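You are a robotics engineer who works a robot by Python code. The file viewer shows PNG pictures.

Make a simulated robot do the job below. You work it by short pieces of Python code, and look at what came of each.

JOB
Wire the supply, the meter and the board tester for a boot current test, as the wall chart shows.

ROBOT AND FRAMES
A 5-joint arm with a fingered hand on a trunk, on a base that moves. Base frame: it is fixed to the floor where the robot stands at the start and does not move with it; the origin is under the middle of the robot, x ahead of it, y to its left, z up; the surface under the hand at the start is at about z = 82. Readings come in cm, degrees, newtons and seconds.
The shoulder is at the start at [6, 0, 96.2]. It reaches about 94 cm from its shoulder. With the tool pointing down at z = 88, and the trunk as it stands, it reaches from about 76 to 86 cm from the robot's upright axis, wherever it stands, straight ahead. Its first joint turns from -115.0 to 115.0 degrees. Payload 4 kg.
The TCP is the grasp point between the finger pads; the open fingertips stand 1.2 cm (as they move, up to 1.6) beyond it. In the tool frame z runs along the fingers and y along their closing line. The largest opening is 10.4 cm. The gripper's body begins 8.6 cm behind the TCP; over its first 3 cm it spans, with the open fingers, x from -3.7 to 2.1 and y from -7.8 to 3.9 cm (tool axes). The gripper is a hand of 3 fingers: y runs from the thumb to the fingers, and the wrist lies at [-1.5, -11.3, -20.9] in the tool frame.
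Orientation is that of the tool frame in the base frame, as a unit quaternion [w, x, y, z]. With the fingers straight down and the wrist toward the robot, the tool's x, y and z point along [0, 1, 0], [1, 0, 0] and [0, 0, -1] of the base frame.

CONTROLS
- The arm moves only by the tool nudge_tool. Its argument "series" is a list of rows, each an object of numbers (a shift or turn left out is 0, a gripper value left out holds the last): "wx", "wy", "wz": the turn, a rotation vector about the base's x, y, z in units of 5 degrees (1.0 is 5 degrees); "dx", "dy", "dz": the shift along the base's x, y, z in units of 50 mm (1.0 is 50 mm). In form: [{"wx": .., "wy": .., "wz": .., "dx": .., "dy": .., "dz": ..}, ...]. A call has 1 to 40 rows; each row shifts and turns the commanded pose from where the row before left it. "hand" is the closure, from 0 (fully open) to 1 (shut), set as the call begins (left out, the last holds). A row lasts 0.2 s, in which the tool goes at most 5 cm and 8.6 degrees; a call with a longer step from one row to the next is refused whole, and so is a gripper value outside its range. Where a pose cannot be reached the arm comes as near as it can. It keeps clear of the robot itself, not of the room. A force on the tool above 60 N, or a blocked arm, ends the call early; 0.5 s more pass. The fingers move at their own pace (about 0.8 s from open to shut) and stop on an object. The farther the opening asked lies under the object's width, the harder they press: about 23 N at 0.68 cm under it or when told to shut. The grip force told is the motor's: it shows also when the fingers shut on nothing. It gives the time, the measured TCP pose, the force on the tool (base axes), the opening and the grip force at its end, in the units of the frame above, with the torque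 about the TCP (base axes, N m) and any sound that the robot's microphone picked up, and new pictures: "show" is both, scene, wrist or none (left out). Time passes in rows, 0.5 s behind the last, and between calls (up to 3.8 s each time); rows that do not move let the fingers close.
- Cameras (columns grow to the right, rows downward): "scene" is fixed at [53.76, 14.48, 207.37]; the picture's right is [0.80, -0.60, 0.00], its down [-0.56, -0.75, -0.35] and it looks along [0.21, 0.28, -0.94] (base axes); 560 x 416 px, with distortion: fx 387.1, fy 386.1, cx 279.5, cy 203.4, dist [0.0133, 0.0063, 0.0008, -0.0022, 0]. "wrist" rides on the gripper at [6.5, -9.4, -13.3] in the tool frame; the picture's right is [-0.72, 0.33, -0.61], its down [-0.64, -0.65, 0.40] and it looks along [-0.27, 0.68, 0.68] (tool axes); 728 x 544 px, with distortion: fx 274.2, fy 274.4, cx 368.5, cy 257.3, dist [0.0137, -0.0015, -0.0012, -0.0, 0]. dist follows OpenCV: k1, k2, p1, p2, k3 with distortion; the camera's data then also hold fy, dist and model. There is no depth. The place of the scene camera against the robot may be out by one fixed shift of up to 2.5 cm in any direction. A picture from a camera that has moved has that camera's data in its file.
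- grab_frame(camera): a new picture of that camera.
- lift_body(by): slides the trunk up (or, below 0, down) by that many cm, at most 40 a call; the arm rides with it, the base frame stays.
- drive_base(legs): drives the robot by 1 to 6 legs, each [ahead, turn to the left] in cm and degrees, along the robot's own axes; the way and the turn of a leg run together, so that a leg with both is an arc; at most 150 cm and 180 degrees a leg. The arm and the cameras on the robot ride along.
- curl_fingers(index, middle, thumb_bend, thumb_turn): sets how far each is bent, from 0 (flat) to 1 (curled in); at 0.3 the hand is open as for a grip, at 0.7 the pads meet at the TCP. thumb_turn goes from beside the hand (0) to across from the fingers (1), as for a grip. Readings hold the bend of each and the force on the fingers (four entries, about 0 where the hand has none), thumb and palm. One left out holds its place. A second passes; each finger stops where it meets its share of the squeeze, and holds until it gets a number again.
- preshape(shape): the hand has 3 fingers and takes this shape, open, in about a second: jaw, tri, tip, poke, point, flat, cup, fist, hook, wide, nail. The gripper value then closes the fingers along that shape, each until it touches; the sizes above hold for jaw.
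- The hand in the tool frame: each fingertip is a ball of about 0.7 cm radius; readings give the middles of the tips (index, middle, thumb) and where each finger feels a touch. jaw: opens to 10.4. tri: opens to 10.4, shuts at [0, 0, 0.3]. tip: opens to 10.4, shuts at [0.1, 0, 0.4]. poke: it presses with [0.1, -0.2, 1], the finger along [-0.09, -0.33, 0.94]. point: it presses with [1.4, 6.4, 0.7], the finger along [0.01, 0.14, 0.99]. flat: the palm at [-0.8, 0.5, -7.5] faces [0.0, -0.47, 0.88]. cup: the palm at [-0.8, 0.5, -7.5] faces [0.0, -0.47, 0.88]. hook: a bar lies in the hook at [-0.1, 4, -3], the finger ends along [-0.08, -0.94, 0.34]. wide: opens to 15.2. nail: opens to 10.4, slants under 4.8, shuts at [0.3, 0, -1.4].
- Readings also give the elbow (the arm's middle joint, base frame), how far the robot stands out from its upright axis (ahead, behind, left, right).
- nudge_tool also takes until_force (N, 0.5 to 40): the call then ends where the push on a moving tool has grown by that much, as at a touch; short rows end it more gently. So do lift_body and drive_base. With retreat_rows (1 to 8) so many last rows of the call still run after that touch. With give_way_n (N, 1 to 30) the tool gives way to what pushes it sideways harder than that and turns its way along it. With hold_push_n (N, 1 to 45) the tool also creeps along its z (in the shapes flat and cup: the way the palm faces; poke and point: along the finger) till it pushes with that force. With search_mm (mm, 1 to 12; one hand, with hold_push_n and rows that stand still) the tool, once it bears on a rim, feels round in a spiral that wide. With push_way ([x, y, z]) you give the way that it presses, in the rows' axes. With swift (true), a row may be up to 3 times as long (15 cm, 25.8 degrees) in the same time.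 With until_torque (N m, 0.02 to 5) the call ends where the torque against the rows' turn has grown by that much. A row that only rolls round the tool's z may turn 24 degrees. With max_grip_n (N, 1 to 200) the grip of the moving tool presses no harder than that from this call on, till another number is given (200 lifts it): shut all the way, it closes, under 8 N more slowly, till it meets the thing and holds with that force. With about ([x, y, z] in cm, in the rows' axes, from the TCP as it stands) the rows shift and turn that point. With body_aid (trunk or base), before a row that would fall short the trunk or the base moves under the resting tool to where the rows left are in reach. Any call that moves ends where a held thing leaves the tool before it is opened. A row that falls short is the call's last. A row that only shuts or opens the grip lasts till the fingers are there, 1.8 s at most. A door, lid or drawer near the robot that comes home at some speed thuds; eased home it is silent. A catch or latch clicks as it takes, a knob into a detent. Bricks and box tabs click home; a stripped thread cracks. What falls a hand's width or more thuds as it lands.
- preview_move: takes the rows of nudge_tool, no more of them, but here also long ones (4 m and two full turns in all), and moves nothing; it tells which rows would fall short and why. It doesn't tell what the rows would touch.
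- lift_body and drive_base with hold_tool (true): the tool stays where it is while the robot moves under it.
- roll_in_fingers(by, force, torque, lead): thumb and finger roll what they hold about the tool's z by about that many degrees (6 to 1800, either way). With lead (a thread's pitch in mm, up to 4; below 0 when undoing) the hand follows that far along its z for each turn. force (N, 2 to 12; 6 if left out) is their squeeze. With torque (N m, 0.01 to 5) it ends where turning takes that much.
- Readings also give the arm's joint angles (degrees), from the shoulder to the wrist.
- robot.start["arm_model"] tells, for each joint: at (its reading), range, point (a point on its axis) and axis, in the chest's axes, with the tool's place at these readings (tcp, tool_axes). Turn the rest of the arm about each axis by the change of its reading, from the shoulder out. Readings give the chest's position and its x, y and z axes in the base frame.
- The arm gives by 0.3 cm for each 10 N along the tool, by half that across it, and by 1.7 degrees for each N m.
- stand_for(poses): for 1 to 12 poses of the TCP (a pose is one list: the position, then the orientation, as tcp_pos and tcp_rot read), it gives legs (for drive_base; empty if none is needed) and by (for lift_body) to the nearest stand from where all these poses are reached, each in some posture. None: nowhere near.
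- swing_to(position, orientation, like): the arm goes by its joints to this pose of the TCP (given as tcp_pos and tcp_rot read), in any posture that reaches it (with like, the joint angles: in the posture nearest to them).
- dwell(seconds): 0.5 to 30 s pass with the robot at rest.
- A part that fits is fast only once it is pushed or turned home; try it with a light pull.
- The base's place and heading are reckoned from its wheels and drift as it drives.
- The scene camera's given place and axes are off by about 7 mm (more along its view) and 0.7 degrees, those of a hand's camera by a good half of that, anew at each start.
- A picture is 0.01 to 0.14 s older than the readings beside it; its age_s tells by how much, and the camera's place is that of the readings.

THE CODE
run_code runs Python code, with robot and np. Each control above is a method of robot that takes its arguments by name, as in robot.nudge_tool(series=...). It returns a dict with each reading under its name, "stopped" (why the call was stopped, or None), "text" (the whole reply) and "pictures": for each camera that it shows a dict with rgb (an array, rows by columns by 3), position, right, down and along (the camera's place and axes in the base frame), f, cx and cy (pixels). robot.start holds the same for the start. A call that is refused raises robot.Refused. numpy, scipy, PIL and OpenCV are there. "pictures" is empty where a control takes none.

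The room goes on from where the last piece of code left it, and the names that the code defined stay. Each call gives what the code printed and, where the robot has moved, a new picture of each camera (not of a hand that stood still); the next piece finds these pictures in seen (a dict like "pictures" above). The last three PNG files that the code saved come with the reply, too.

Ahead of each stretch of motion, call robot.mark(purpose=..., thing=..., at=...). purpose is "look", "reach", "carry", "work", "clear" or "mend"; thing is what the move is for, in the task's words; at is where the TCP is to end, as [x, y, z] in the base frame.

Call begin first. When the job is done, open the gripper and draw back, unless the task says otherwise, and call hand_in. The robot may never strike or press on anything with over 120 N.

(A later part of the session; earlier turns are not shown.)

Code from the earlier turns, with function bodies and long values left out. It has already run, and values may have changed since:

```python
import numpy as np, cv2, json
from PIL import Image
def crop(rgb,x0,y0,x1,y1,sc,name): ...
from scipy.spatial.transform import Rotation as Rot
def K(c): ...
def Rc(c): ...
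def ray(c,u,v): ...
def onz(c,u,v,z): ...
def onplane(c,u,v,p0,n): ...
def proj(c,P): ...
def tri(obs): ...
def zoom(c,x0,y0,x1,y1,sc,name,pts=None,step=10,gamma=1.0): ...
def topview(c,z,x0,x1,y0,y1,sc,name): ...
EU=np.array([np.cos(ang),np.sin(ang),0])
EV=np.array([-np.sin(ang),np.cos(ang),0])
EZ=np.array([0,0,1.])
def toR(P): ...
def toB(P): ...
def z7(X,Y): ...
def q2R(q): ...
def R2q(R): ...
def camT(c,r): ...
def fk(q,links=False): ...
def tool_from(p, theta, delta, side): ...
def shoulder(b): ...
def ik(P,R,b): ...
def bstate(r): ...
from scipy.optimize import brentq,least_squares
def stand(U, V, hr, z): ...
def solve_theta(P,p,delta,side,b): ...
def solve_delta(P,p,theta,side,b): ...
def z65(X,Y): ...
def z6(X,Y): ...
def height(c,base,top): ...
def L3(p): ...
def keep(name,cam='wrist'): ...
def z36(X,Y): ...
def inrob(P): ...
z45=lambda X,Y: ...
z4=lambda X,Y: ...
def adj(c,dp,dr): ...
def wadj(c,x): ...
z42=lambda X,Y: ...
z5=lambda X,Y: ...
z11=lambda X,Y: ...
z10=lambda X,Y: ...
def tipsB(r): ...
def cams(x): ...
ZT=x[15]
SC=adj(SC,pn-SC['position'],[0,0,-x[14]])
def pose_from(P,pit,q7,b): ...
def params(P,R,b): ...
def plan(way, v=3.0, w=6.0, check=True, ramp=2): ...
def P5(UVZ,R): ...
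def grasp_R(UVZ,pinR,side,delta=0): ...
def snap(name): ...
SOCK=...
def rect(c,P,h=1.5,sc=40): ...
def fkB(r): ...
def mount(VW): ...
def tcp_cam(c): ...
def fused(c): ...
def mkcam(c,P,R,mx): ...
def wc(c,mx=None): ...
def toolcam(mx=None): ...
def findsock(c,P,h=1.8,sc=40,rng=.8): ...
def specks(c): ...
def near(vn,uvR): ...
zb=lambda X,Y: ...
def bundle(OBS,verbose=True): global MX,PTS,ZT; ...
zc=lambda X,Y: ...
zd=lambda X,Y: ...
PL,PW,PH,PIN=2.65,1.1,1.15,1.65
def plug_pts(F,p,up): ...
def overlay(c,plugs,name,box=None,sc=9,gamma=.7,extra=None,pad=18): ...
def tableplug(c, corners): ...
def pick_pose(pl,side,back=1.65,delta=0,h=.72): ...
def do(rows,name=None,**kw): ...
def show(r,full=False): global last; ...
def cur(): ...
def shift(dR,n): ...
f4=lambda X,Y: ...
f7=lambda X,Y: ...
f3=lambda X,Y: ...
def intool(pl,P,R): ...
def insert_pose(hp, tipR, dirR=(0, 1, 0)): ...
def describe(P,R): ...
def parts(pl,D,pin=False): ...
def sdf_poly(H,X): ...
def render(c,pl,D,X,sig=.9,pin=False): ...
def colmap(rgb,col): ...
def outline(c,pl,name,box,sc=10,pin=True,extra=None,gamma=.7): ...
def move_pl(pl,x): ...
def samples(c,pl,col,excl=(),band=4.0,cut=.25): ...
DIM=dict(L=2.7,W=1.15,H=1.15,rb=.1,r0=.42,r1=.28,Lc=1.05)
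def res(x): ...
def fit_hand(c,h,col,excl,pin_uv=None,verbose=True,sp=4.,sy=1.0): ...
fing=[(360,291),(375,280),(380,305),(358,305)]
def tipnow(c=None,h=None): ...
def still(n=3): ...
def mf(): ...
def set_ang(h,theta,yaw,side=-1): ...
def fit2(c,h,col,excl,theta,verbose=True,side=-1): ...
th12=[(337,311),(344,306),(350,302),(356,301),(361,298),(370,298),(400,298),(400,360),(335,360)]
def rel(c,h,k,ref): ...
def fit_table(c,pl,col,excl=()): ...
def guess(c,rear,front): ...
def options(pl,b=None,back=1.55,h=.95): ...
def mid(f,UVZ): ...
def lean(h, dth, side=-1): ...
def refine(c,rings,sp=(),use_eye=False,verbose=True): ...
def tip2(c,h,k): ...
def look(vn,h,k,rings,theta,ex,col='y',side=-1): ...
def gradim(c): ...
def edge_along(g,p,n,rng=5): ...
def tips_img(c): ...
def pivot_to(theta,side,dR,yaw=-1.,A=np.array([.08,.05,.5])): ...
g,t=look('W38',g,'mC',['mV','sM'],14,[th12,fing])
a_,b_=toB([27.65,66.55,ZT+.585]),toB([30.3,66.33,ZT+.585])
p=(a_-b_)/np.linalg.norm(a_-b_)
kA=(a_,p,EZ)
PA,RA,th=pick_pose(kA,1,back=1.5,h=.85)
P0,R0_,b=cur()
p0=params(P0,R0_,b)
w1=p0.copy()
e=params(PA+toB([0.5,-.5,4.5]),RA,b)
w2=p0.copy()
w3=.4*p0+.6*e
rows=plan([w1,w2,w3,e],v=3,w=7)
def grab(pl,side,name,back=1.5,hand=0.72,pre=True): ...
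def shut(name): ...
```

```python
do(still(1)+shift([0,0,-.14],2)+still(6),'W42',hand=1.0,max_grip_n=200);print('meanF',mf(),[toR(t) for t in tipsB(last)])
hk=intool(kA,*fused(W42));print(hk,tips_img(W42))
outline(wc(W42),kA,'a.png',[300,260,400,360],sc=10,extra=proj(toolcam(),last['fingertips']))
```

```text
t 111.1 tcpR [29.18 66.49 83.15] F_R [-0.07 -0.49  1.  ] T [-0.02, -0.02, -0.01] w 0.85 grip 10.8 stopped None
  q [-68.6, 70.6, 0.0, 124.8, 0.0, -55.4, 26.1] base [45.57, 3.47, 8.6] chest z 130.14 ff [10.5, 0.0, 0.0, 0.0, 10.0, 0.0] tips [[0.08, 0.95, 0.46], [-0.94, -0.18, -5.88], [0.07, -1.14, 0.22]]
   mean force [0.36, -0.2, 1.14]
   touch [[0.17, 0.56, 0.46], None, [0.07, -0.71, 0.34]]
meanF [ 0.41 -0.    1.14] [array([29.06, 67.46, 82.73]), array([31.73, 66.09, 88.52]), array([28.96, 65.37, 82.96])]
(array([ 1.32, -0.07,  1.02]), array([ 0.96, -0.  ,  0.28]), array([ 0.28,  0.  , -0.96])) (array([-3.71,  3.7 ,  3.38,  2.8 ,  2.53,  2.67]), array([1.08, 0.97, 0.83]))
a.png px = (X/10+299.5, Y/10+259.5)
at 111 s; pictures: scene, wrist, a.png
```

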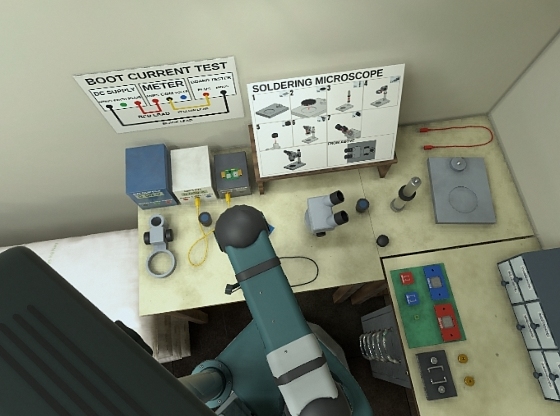

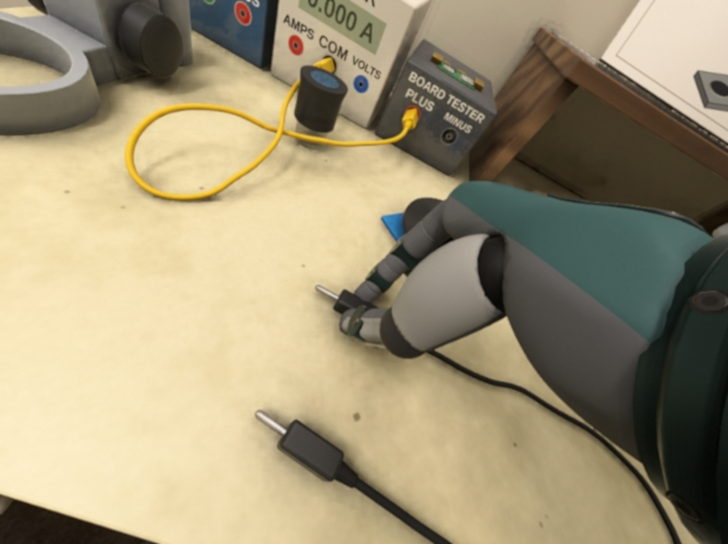

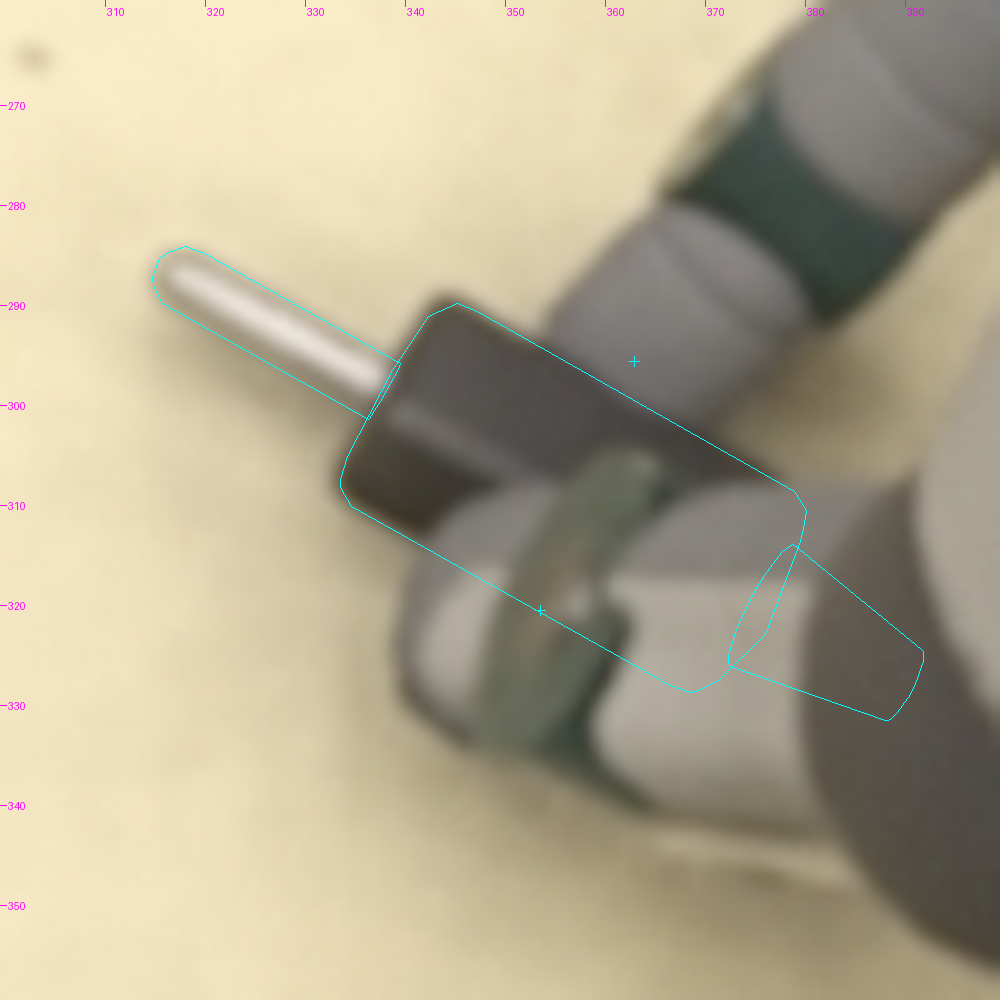

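```python
hp=hk
Ph,Rh=insert_pose(hp,SOCK['tM']+[0,-1.3,.5]);describe(Ph,Rh)
p0=params(*cur());e=params(Ph,Rh,cur()[2])
w1=p0.copy();w1[:3]+=toB([0,.3,2])
rows=plan([w1,mid(.6,[31,76,89]),mid(1,[31.8,83,88.3]),e],v=2.2,w=5);print(robot.preview_move(series=rows)['text'])
robot.mark(purpose='carry',thing='black lead plug to board tester MINUS',at=L3(Ph))
do(still(2)+rows,'W43');print(tips_img(W43))
outline(toolcam()|{'rgb':W43['rgb']},hp,'a.png',[270,240,390,350],sc=9,extra=proj(wc(W43),[toB(SOCK[k]) for k in('tM','tP')]))
```

```text
tcp [32.27 85.56 87.06] y dip 40.0 q [-60.52  66.54   0.    89.25   0.    11.01 108.11] D 54.7 cam [ 34.24  87.94 104.29]
rows 24 qmin [-68.47  57.89   0.    89.24   0.   -54.98  26.09  37.54] qmax [-60.52  69.24   0.   127.26   0.    11.03 108.11  54.66]
every row is in reach
fingertips at the last pose, as now bent (base frame): [[70.0, 59.6, 86.2], [71.2, 55.8, 91.4], [68.6, 60.3, 87.8]]
t 116.8 tcpR [32.05 85.56 87.23] F_R [-0.19  0.35  0.2 ] T [-0.01, 0.03, 0.0] w 1.0 grip 10.5 stopped None
  q [-60.8, 66.4, 0.0, 89.5, 0.0, 10.7, 108.4] base [45.57, 3.47, 8.6] chest z 130.14 ff [9.4, 0.0, 0.0, 0.1, 9.3, 0.0] tips [[0.2, 0.83, 0.38], [-0.94, -0.18, -5.88], [0.07, -1.14, 0.22]]
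   touch [[0.1, 0.44, 0.37], None, [0.12, -0.67, 0.28]]
(array([-3.26,  3.66,  3.28,  2.58,  2.2 ,  1.63]), array([0.63, 0.65, 0.42]))
a.png px = (X/9+269.5, Y/9+239.5)
at 117 s; pictures: scene, wrist, a.png
```

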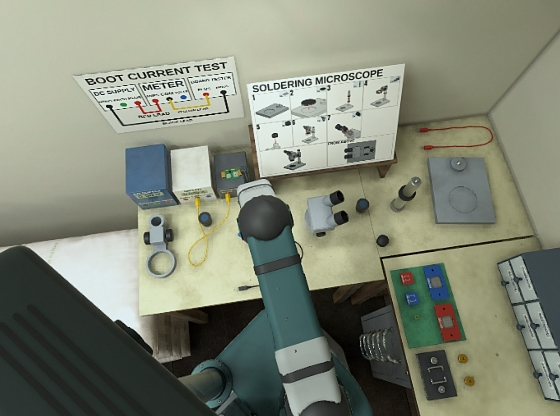

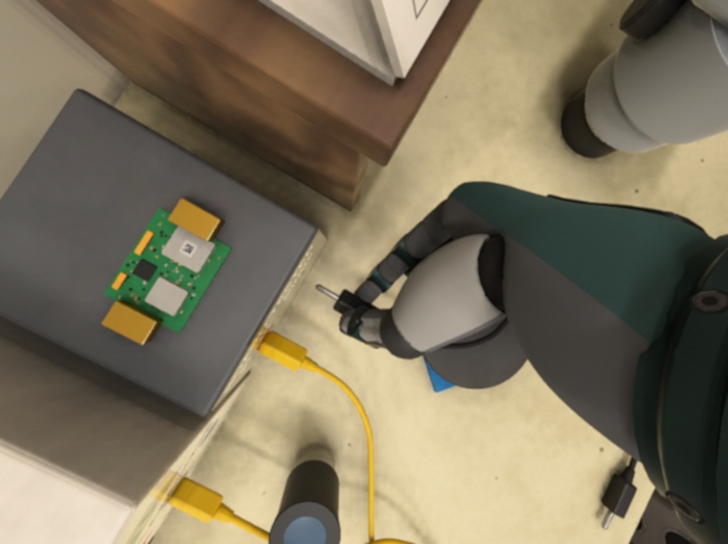

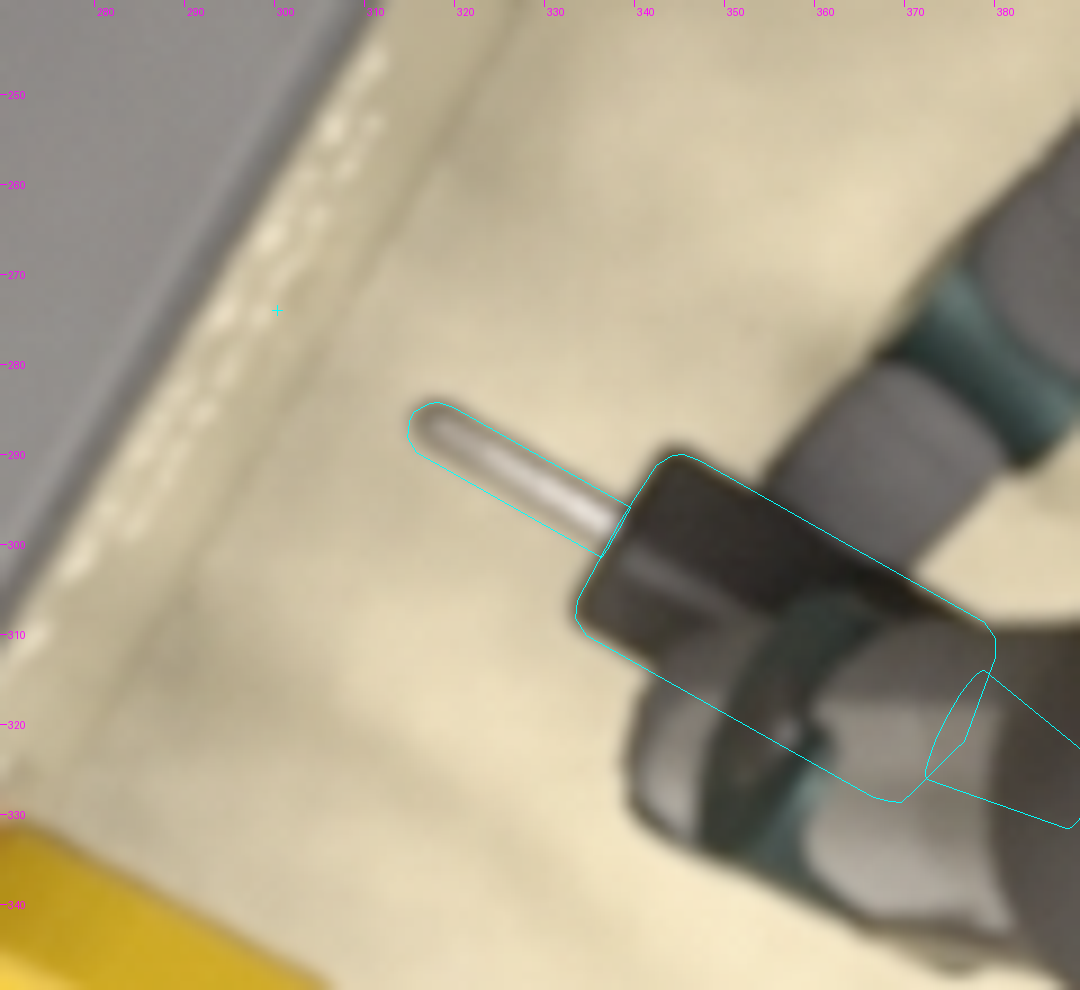

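```python
def seated(k,roll): return (toB(SOCK[k]+[0,-.03,0]),EV.copy(),Rot.from_rotvec(EV*np.radians(roll)).apply(EZ))
def fit_seated(c,k,roll,col='y',excl=()):
    mk=lambda x:(toB(SOCK[k]+[x[0],x[1]-.03,0]),EV,Rot.from_rotvec(EV*np.radians(roll+x[2])).apply(EZ));x=np.zeros(3)
    for it in range(3):
        X,m=samples(c,mk(x),col,excl);a,b_=proj(c,[mk(x)[0]-.45*EV,mk(x)[0]-3*EV]);ok=((X-a)@(b_-a))>0;X,m=X[ok],m[ok]
        sol=least_squares(lambda x:np.r_[(render(c,mk(x),DIM,X,sig=1.2)[0]-m)/.15,x[2]/5],x,loss='soft_l1',x_scale=[.1,.1,3]);x=sol.x
    print(k,'offset U,V,roll',x,'cost %.0f'%sol.cost);return mk(x),x
for vn in('W27','W29','W36'): print(vn,end=' ');fit_seated(wc(globals()[vn]),'tP',-35)
c=wc(W43);g1,x1=fit_seated(c,'tP',-35);g2,x2=fit_seated(c,'mC',-33)
outline(c,g1,'a.png',[235,310,325,390],sc=10,pin=False)
S=specks(W43);print([tuple(np.round(p[:2],2).tolist()) for uv,p in S]);print({k:v for k,v in PTS.items() if k[0]=='k'})
print(tipnow(W43),SOCK['tM'])
```

```text
W27 tP offset U,V,roll [ -0.01  -0.04 -15.41] cost 218
W29 tP offset U,V,roll [  0.02   0.06 -10.3 ] cost 194
W36 tP offset U,V,roll [  0.01   0.06 -10.55] cost 172
tP offset U,V,roll [ 0.04 -0.04 -3.29] cost 150
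mC offset U,V,roll [-0.02 -0.06 -3.84] cost 272
a.png px = (X/10+234.5, Y/10+309.5)
[(52.62, 85.01), (50.17, 87.59), (56.82, 70.91), (54.6, 70.98), (57.83, 64.83), (46.49, 83.26), (52.2, 68.9), (33.62, 88.05), (31.18, 88.89), (28.21, 89.67), (28.2, 86.37), (27.95, 85.33), (27.0, 83.95), (24.18, 88.81), (25.67, 85.09), (25.62, 84.14), (26.33, 82.46), (24.07, 83.18), (24.91, 81.6), (24.43, 81.8), (24.44, 80.79), (19.95, 86.59), (23.06, 79.83), (23.22, 79.33), (31.23, 62.55), (18.94, 86.27), (21.52, 80.38), (22.01, 78.96), (31.0, 60.96), (17.89, 86.49), (21.06, 78.42), (20.56, 78.17), (24.69, 68.14), (15.45, 86.17), (20.5, 75.71), (18.87, 78.76), (18.99, 78.21), (19.15, 77.37), (15.4, 84.44), (18.43, 76.87), (19.03, 74.96), (18.99, 74.28), (17.58, 76.34), (18.75, 73.75), (11.52, 87.97), (11.55, 86.94), (18.09, 72.07)]
{'k1': array([ 9.  , 87.76, 81.98]), 'k2': array([31.82, 82.74, 81.98]), 'k3': array([46.3 , 72.34, 81.99]), 'k4': array([45.81, 69.31, 81.98]), 'k5': array([48.03, 70.32, 81.99]), 'k6': array([41.25, 63.03, 81.98]), 'k8': array([16.07, 70.39, 81.98]), 'k9': array([24.62, 68.24, 81.98])}
(array([31.72, 88.83, 86.79]), array([0., 1., 0.])) [31.83 90.06 86.15]
at 117 s; pictures: a.png
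```

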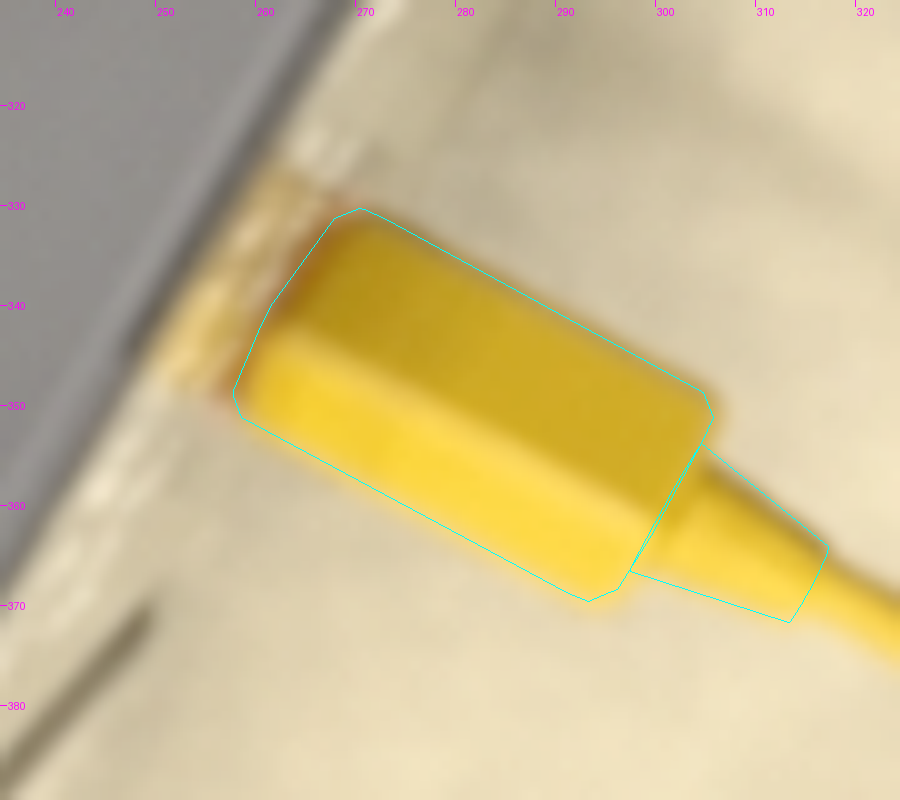

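```python
tg=SOCK['tM']+[.04,-.45,.03];t0=tipnow(W43)[0]
do(shift((tg-t0)*.6,1)+shift((tg-t0)*.4,1),'W44');c=wc(W44);g1,x1=fit_seated(c,'tP',-38);g2,x2=fit_seated(c,'mC',-37)
print(tipnow(W44)[0]-SOCK['tM'])
outline(toolcam()|{'rgb':W44['rgb']},hp,'a.png',[290,250,380,330],sc=11,extra=proj(wc(W44),[toB(SOCK[k]) for k in('tM','tP')]))
```

```text
t 117.6 tcpR [32.25 86.47 86.56] F_R [-0.31 -0.06  0.9 ] T [-0.01, -0.01, -0.01] w 1.0 grip 10.4 stopped None
  q [-60.4, 68.1, 0.0, 87.0, 0.0, 11.6, 107.9] base [45.57, 3.47, 8.6] chest z 130.13 ff [9.4, 0.0, 0.0, 0.0, 9.3, 0.0] tips [[0.2, 0.83, 0.38], [-0.94, -0.18, -5.88], [0.07, -1.14, 0.22]]
   touch [[0.07, 0.54, 0.27], None, [0.14, -0.7, 0.31]]
tP offset U,V,roll [ 0.07 -0.05 -2.62] cost 167
Traceback (most recent call last):
  File "code79", line 3, in <module>
    do(shift((tg-t0)*.6,1)+shift((tg-t0)*.4,1),'W44');c=wc(W44);g1,x1=fit_seated(c,'tP',-38);g2,x2=fit_seated(c,'mC',-37)
                                                                                                   ~~~~~~~~~~^^^^^^^^^^^^
  File "code78", line 6, in fit_seated
    X,m=samples(c,mk(x),col,excl);a,b_=proj(c,[mk(x)[0]-.45*EV,mk(x)[0]-3*EV]);ok=((X-a)@(b_-a))>0;X,m=X[ok],m[ok]
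        ~~~~~~~^^^^^^^^^^^^^^^^^^
  File "code33", line 12, in samples
    bg=cv2.erode(cv2.GaussianBlur(m,(0,0),.8),np.ones((7,7)));fg=np.percentile(m[y0:y1,x0:x1].ravel()[d<-2],85)
                                                                               ~~~~~~~~~~~~~~~~~~~~~~^^^^^^
IndexError: boolean index did not match indexed array along axis 0; size of axis is 6180 but size of corresponding boolean axis is 7107
at 118 s; pictures: scene, wrist
```

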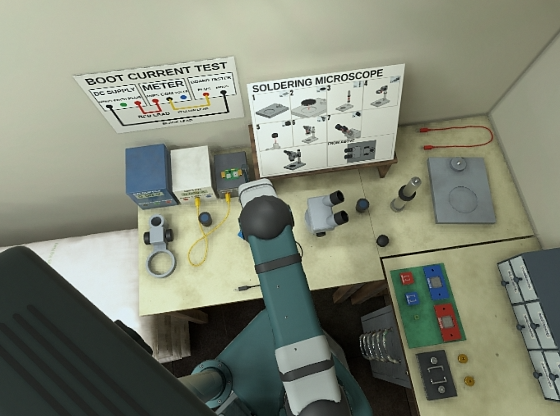

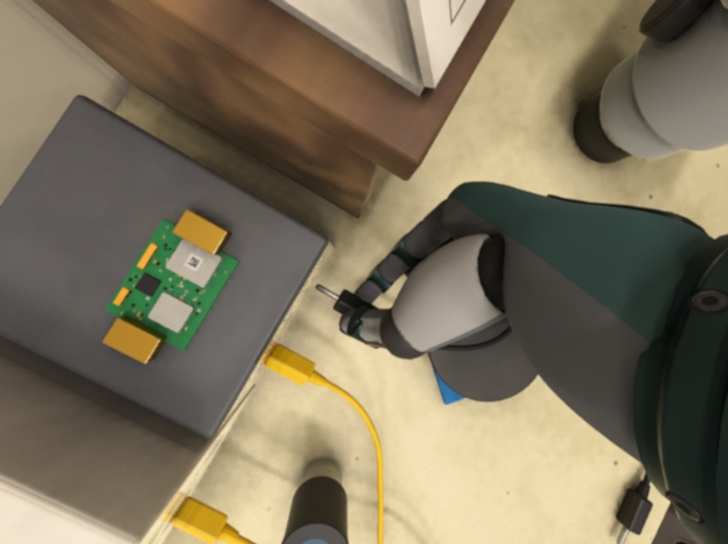

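```python
t=tipnow(W44)[0]-SOCK['tM']-[x1[0],0,0];print(t)
robot.mark(purpose='work',thing='push black plug into board tester MINUS',at=L3(cur()[0]+EV*2.1))
do(shift([-t[0],.1,-t[2]+.02],1)+shift([0,.9,0],10),'W45',until_force=3.5);g1,x1=fit_seated(wc(W45),'tP',-40)
print(tipnow(W45)[0]-SOCK['tM']-[x1[0],x1[1],0])
outline(toolcam()|{'rgb':W45['rgb']},hp,'a.png',[290,250,380,330],sc=11,extra=proj(wc(W45),[toB(SOCK[k]) for k in('tM','tP')]))
```

```text
[ 0.1  -0.43 -0.07]
t 120.7 tcpR [32.39 87.29 86.72] F_R [ 0.32 -2.45 -1.3 ] T [-0.03, -0.01, -0.01] w 0.85 grip 21.8 stopped stopped in row 11: the force on the tool changed by as much as was asked; the commanded pose now lies on the row's line, as far along as the tool got
  q [-60.3, 68.8, 0.0, 84.7, 0.0, 13.1, 107.9] base [45.57, 3.47, 8.6] chest z 130.13 ff [20.1, 0.0, 0.1, 0.0, 19.3, 0.1] tips [[0.1, 1.0, 0.42], [-0.94, -0.18, -5.88], [0.14, -1.12, 0.08]]
   touch [[0.09, 0.59, 0.42], None, [0.14, -0.6, 0.23]]
   stopped in row 11 the force on the tool changed by as much as was asked; the commanded pose now lies on the row's line, as far along as the tool got
tP offset U,V,roll [ 0.08 -0.06  0.15] cost 143
[0.09 0.52 0.09]
a.png px = (X/11+289.5, Y/11+249.5)
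at 121 s; pictures: scene, wrist, a.png
```

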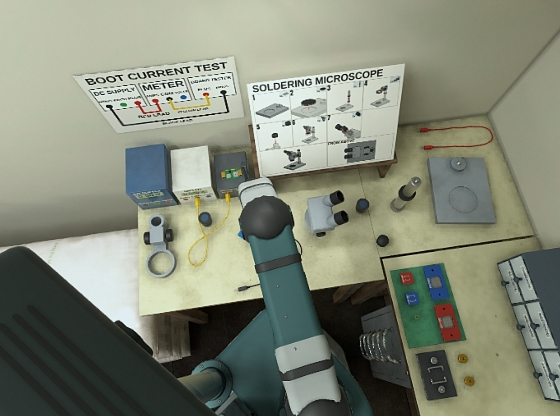

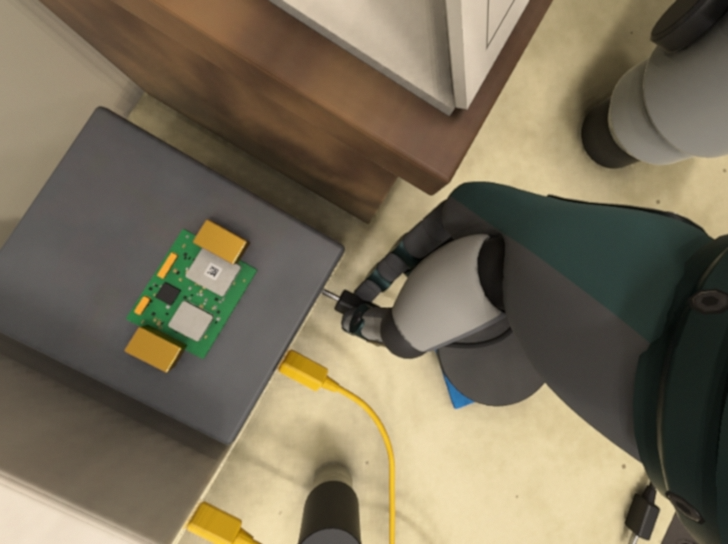

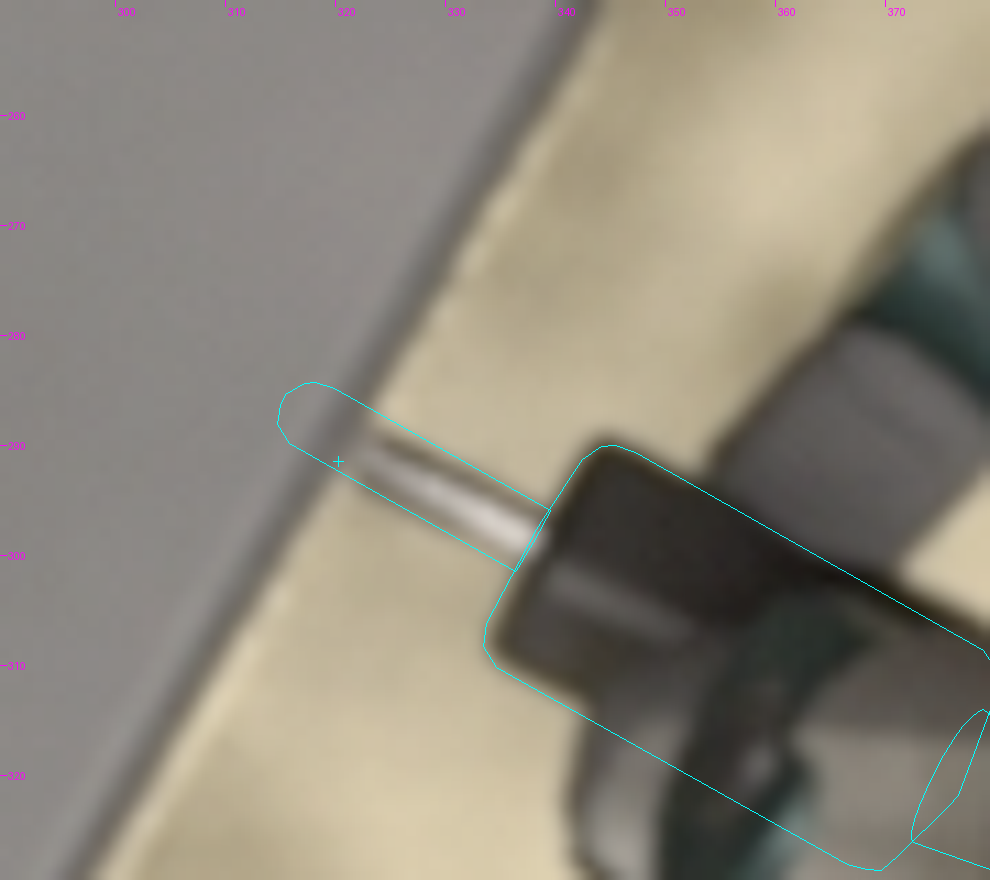

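```python
do(shift([-.08,1.8,-.05],13),'W46',until_force=12);print(tipnow(W46)[0]-SOCK['tM'])
```

```text
t 123.5 tcpR [32.33 88.07 86.48] F_R [-0.24 -4.35  0.3 ] T [0.01, 0.02, 0.01] w 0.8 grip 22.9 stopped stopped in row 11: the force on the tool changed by as much as was asked; the commanded pose now lies on the row's line, as far along as the tool got
  q [-60.3, 69.7, 0.0, 82.5, 0.0, 14.7, 107.8] base [45.57, 3.47, 8.6] chest z 130.2 ff [20.6, 0.0, 0.1, 0.1, 21.9, 0.1] tips [[0.19, 0.94, 0.41], [-0.94, -0.18, -5.88], [0.14, -1.12, 0.08]]
   touch [[0.22, 0.6, 0.28], None, [0.08, -0.65, 0.16]]
   stopped in row 11 the force on the tool changed by as much as was asked; the commanded pose now lies on the row's line, as far along as the tool got
[ 0.06  1.2  -0.03]
at 124 s; pictures: scene, wrist
```

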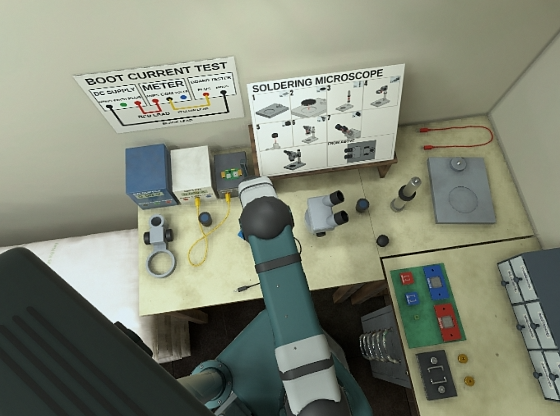

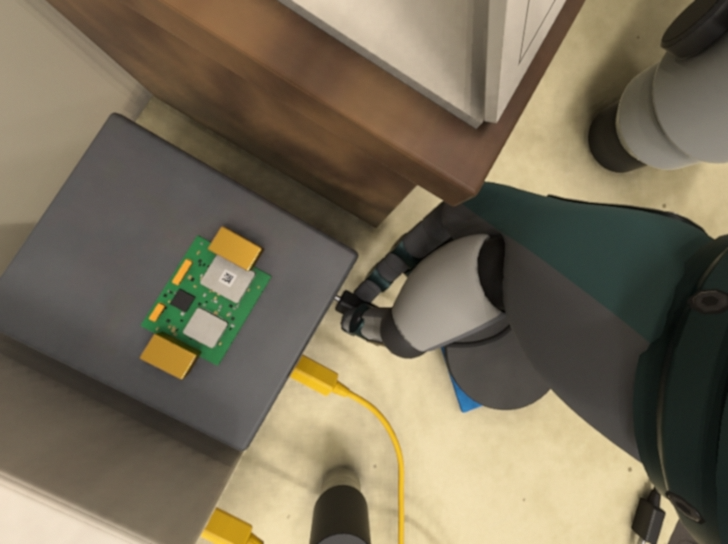

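```python
zoom(W43,320,50,470,220,6,'a.png',gamma=.6)
zoom(W46,360,90,540,250,6,'b.png',gamma=.6)
zoom(W40,470,40,600,170,7,'c.png',gamma=.6)
```

```text
a.png px = (X/6+319.5, Y/6+49.5)
b.png px = (X/6+359.5, Y/6+89.5)
c.png px = (X/7+469.5, Y/7+39.5)
at 124 s; pictures: a.png, b.png, c.png
```

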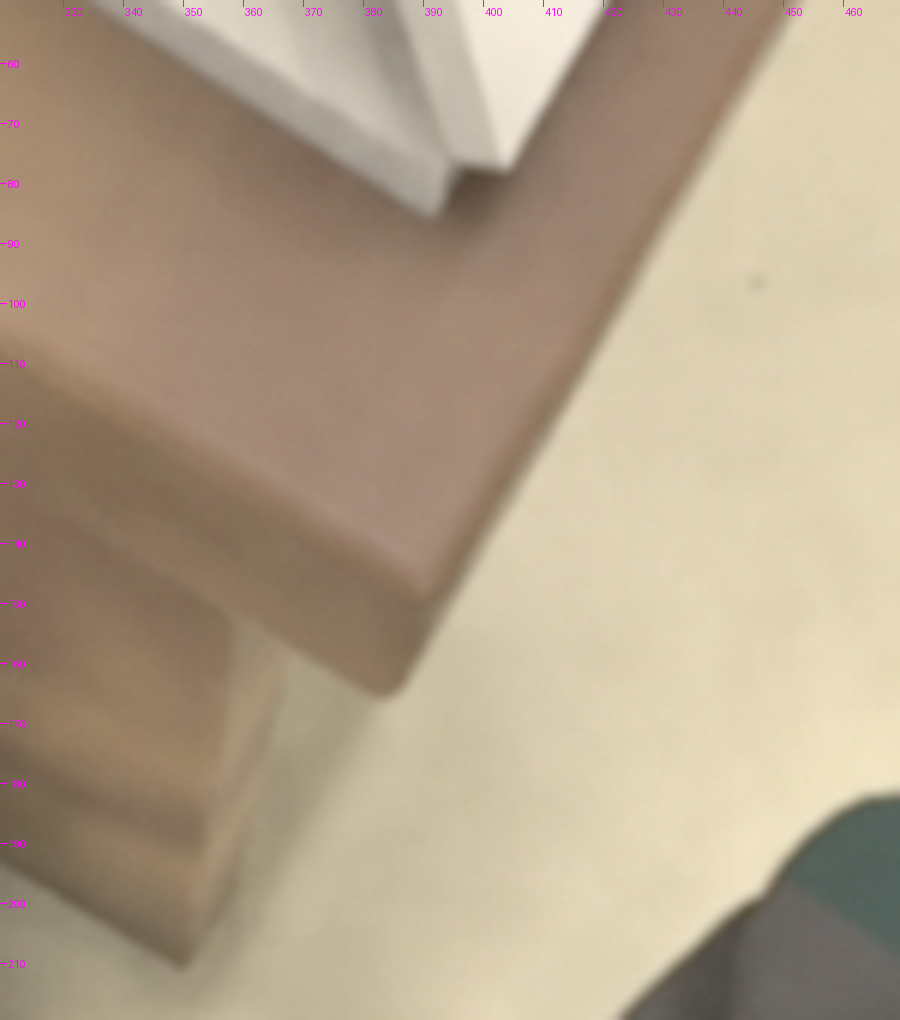

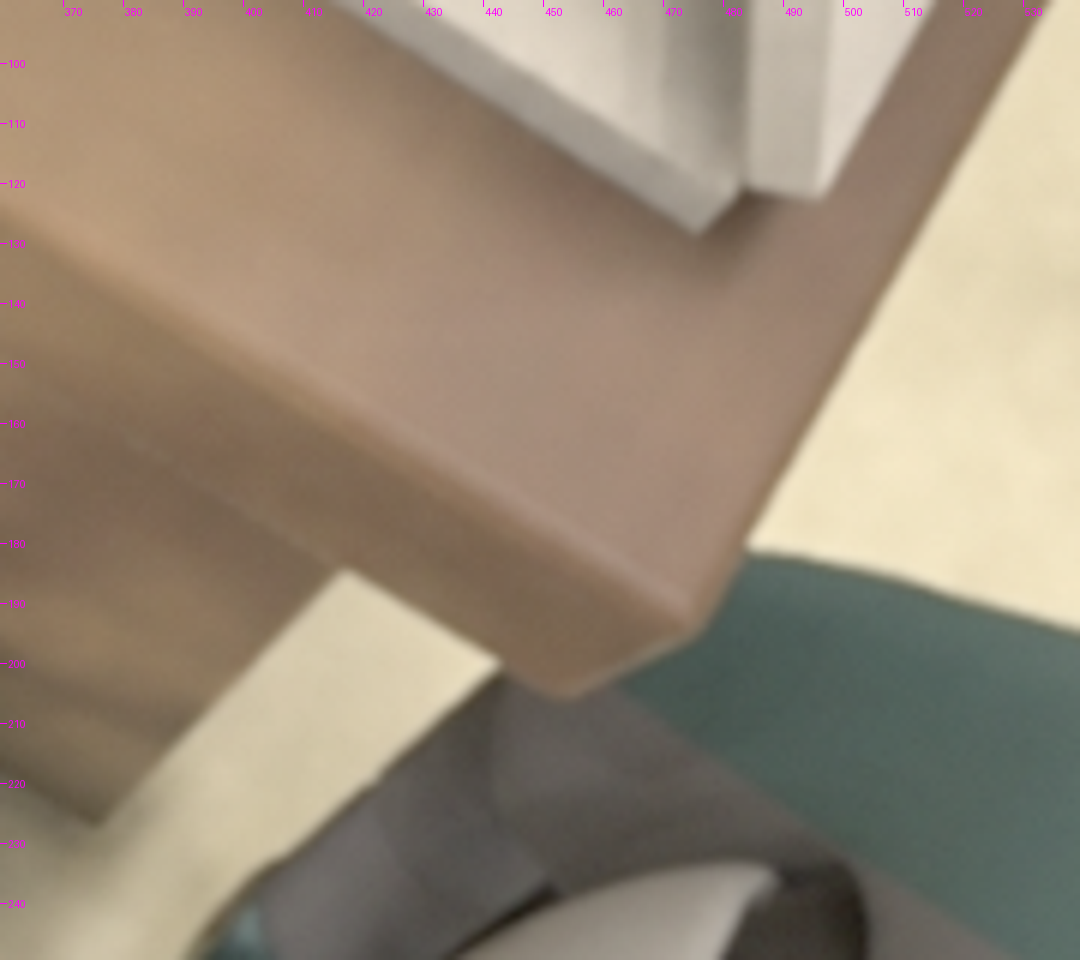

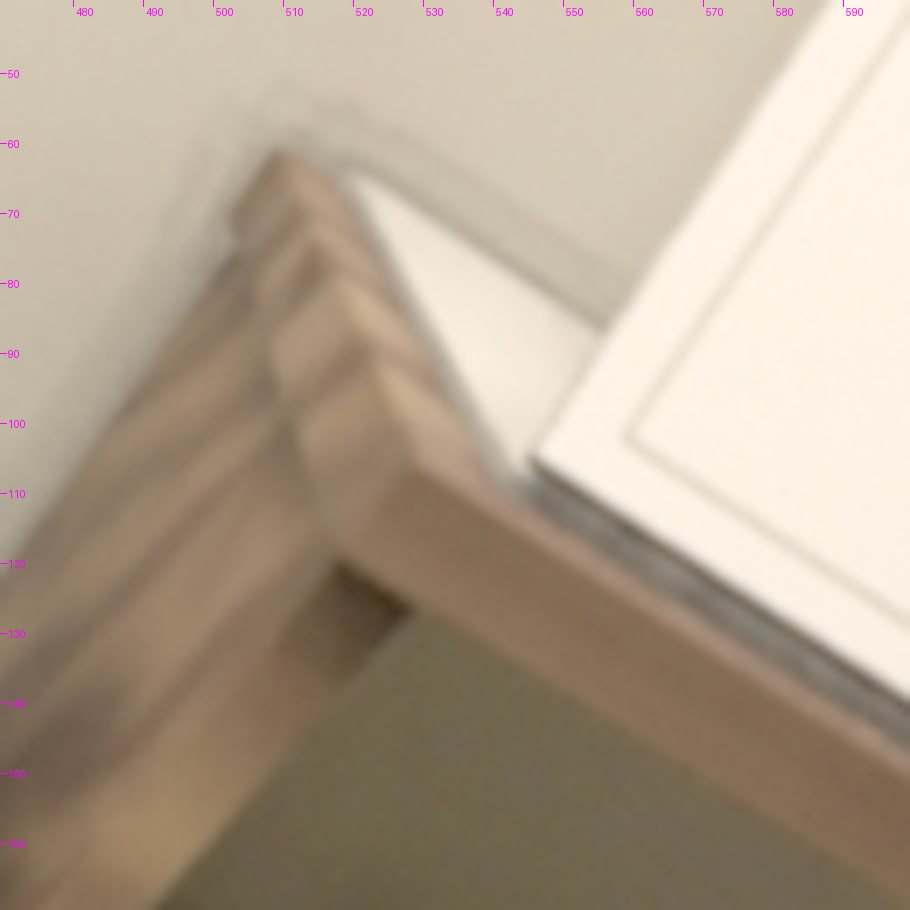

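```python
fa=lambda X,Y:(X/6+319.5,Y/6+49.5);fb=lambda X,Y:(X/6+359.5,Y/6+89.5);fc=lambda X,Y:(X/7+469.5,Y/7+39.5)
P46,R46=fused(W46)
for n,a,b_,c_ in[('top',(428,605),(700,632),(422,468)),('bot',(388,705),(565,703),(350,565))]:
    P,e_=tri([(wc(W43),*fa(*a)),(wc(W46),*fb(*b_)),(wc(W40),*fc(*c_))]);print(n,toR(P),e_,'tool',R46.T@(P-P46),'tool 5cm along',R46.T@(P+5*EU-P46),R46.T@(P+2.5*EU-P46))
P,e_=tri([(wc(W43),*fa(512,170)),(wc(W46),*fb(825,198)),(wc(W40),*fc(530,455))]);print('poster',toR(P),e_)
print('cam',toR(wc(W46)['position']))
```

```text
top [37.22 88.38 96.88] [0.01 0.02 0.01] tool [  3.43  -2.89 -10.53] tool 5cm along [  4.35   0.94 -13.61] [  3.89  -0.98 -12.07]
bot [37.26 88.37 95.51] [0.03 0.05 0.08] tool [ 3.14 -1.98 -9.55] tool 5cm along [  4.05   1.85 -12.62] [  3.59  -0.07 -11.09]
poster [38.58 88.98 97.58] [0.08 0.04 0.1 ]
cam [ 34.05  90.42 103.62]
at 124 s; pictures: none, as the robot has not moved
```

```python
def pivot_by(dth,side,dR,A=np.array([.12,-.05,.45])):
    P0,R0_,b=cur();C=toR(P0+R0_@A)+dR;p=R0_.T@EV;p=Rot.from_rotvec([0,-side*np.radians(dth),0]).apply(p)
    return insert_pose((A-PIN*p,p,None),C)
Pi,Ri=pivot_by(5,1,[0,.1,0]);describe(Pi,Ri)
do(plan([params(Pi,Ri,cur()[2])],v=.3,w=3,ramp=1)+shift([0,1.1,0],9),'W47',until_force=14);print(tipnow(W47)[0]-SOCK['tM'])
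zoom(W47,290,250,400,400,7,'a.png',gamma=.6)
```

```text
tcp [32.29 88.12 86.48] y dip 41.3 q [-60.3   69.14   0.    85.99   0.     7.76 111.26] D 55.9 cam [ 34.76  89.24 103.77]
rows 3 qmin [-60.29  69.14   0.    83.44   0.     7.78 108.59  55.87] qmax [-60.18  69.5    0.    85.98   0.    12.92 111.25  56.78]
t 126.2 tcpR [32.22 88.53 86.56] F_R [ -0.79 -16.05   3.7 ] T [-0.04, 0.02, 0.03] w 0.8 grip 22.9 stopped None
  q [-60.4, 69.9, 0.0, 84.1, 0.0, 9.3, 111.2] base [45.56, 3.47, 8.6] chest z 130.2 ff [19.4, 0.0, 0.0, 0.0, 22.3, 0.1] tips [[0.02, 0.89, 0.35], [-0.94, -0.18, -5.88], [-0.01, -1.11, 0.19]]
   touch [[0.12, 0.45, 0.34], None, [-0.03, -0.72, 0.13]]
   heard snap
[0.25 1.74 0.15]
a.png px = (X/7+289.5, Y/7+249.5)
at 126 s; pictures: scene, wrist, a.png
```

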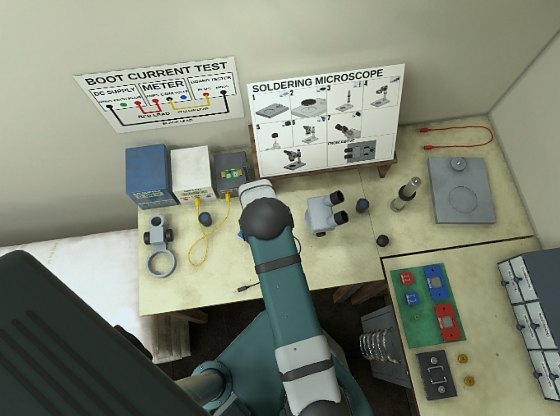

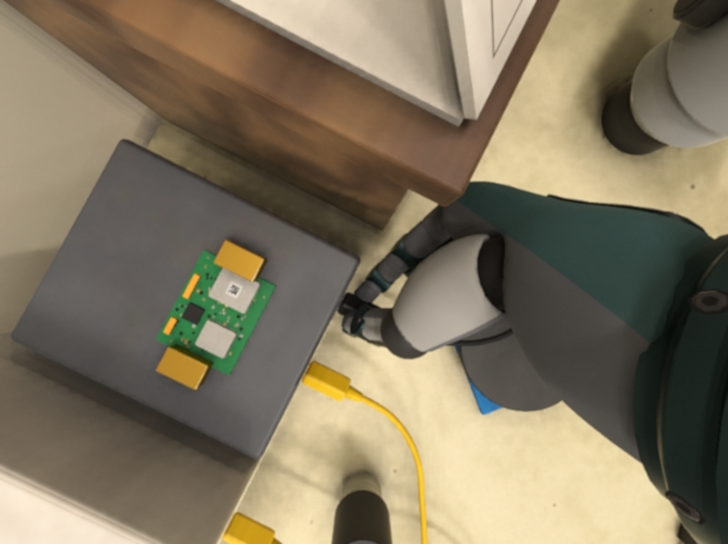

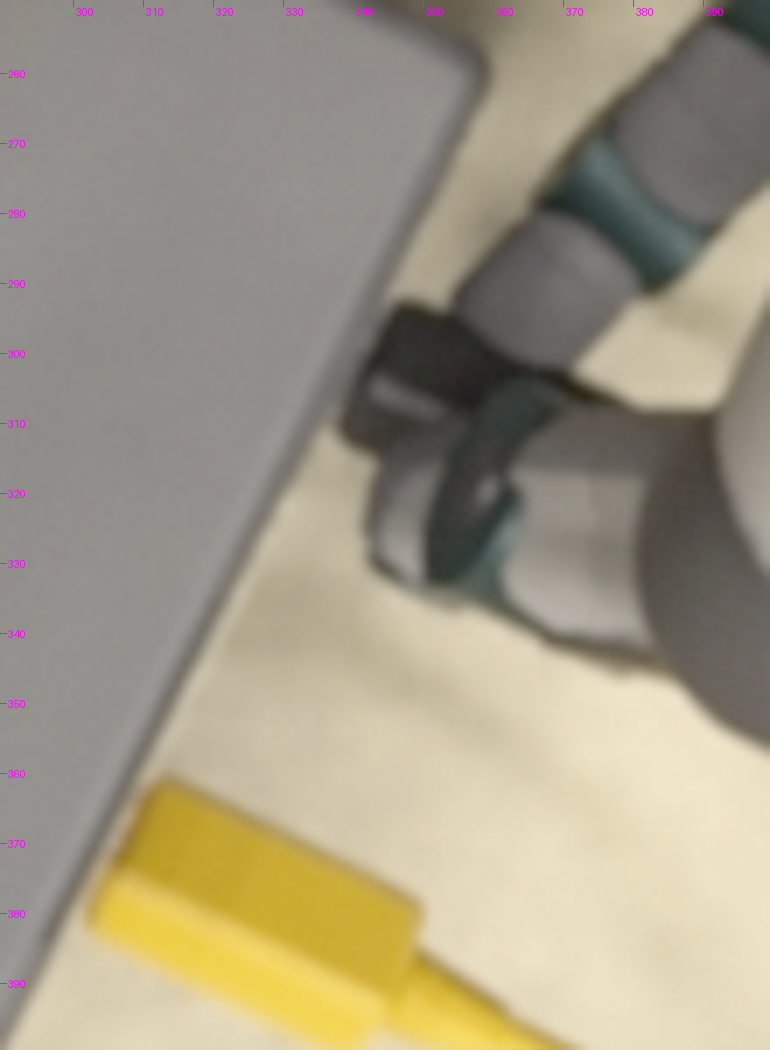

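```python
do(shift([0,-.75,-.04],4)+still(2),'W48');print('meanF',mf())
S2=dict(SC);S2['rgb']=seen['scene']['rgb'];zoom(S2,215,265,275,310,14,'a.png',gamma=.7)
zoom(W45,600,440,710,544,9,'b.png',gamma=.6)
```

```text
t 127.5 tcpR [32.27 88.33 86.55] F_R [-1.56 -6.1  -0.1 ] T [-0.01, 0.0, 0.06] w 0.8 grip 23.0 stopped None
  q [-60.4, 69.4, 0.0, 85.2, 0.0, 8.1, 111.2] base [45.57, 3.47, 8.6] chest z 130.24 ff [19.6, 0.0, 0.0, 0.0, 20.3, 0.0] tips [[0.02, 0.89, 0.35], [-0.94, -0.18, -5.88], [0.1, -1.11, 0.23]]
   mean force [-3.86, -4.25, -0.17]
   touch [[0.08, 0.46, 0.32], None, [0.09, -0.81, 0.31]]
meanF [-1.34 -5.58 -0.17]
a.png px = (X/14+214.5, Y/14+264.5)
b.png px = (X/9+599.5, Y/9+439.5)
at 128 s; pictures: scene, wrist, a.png, b.png
```

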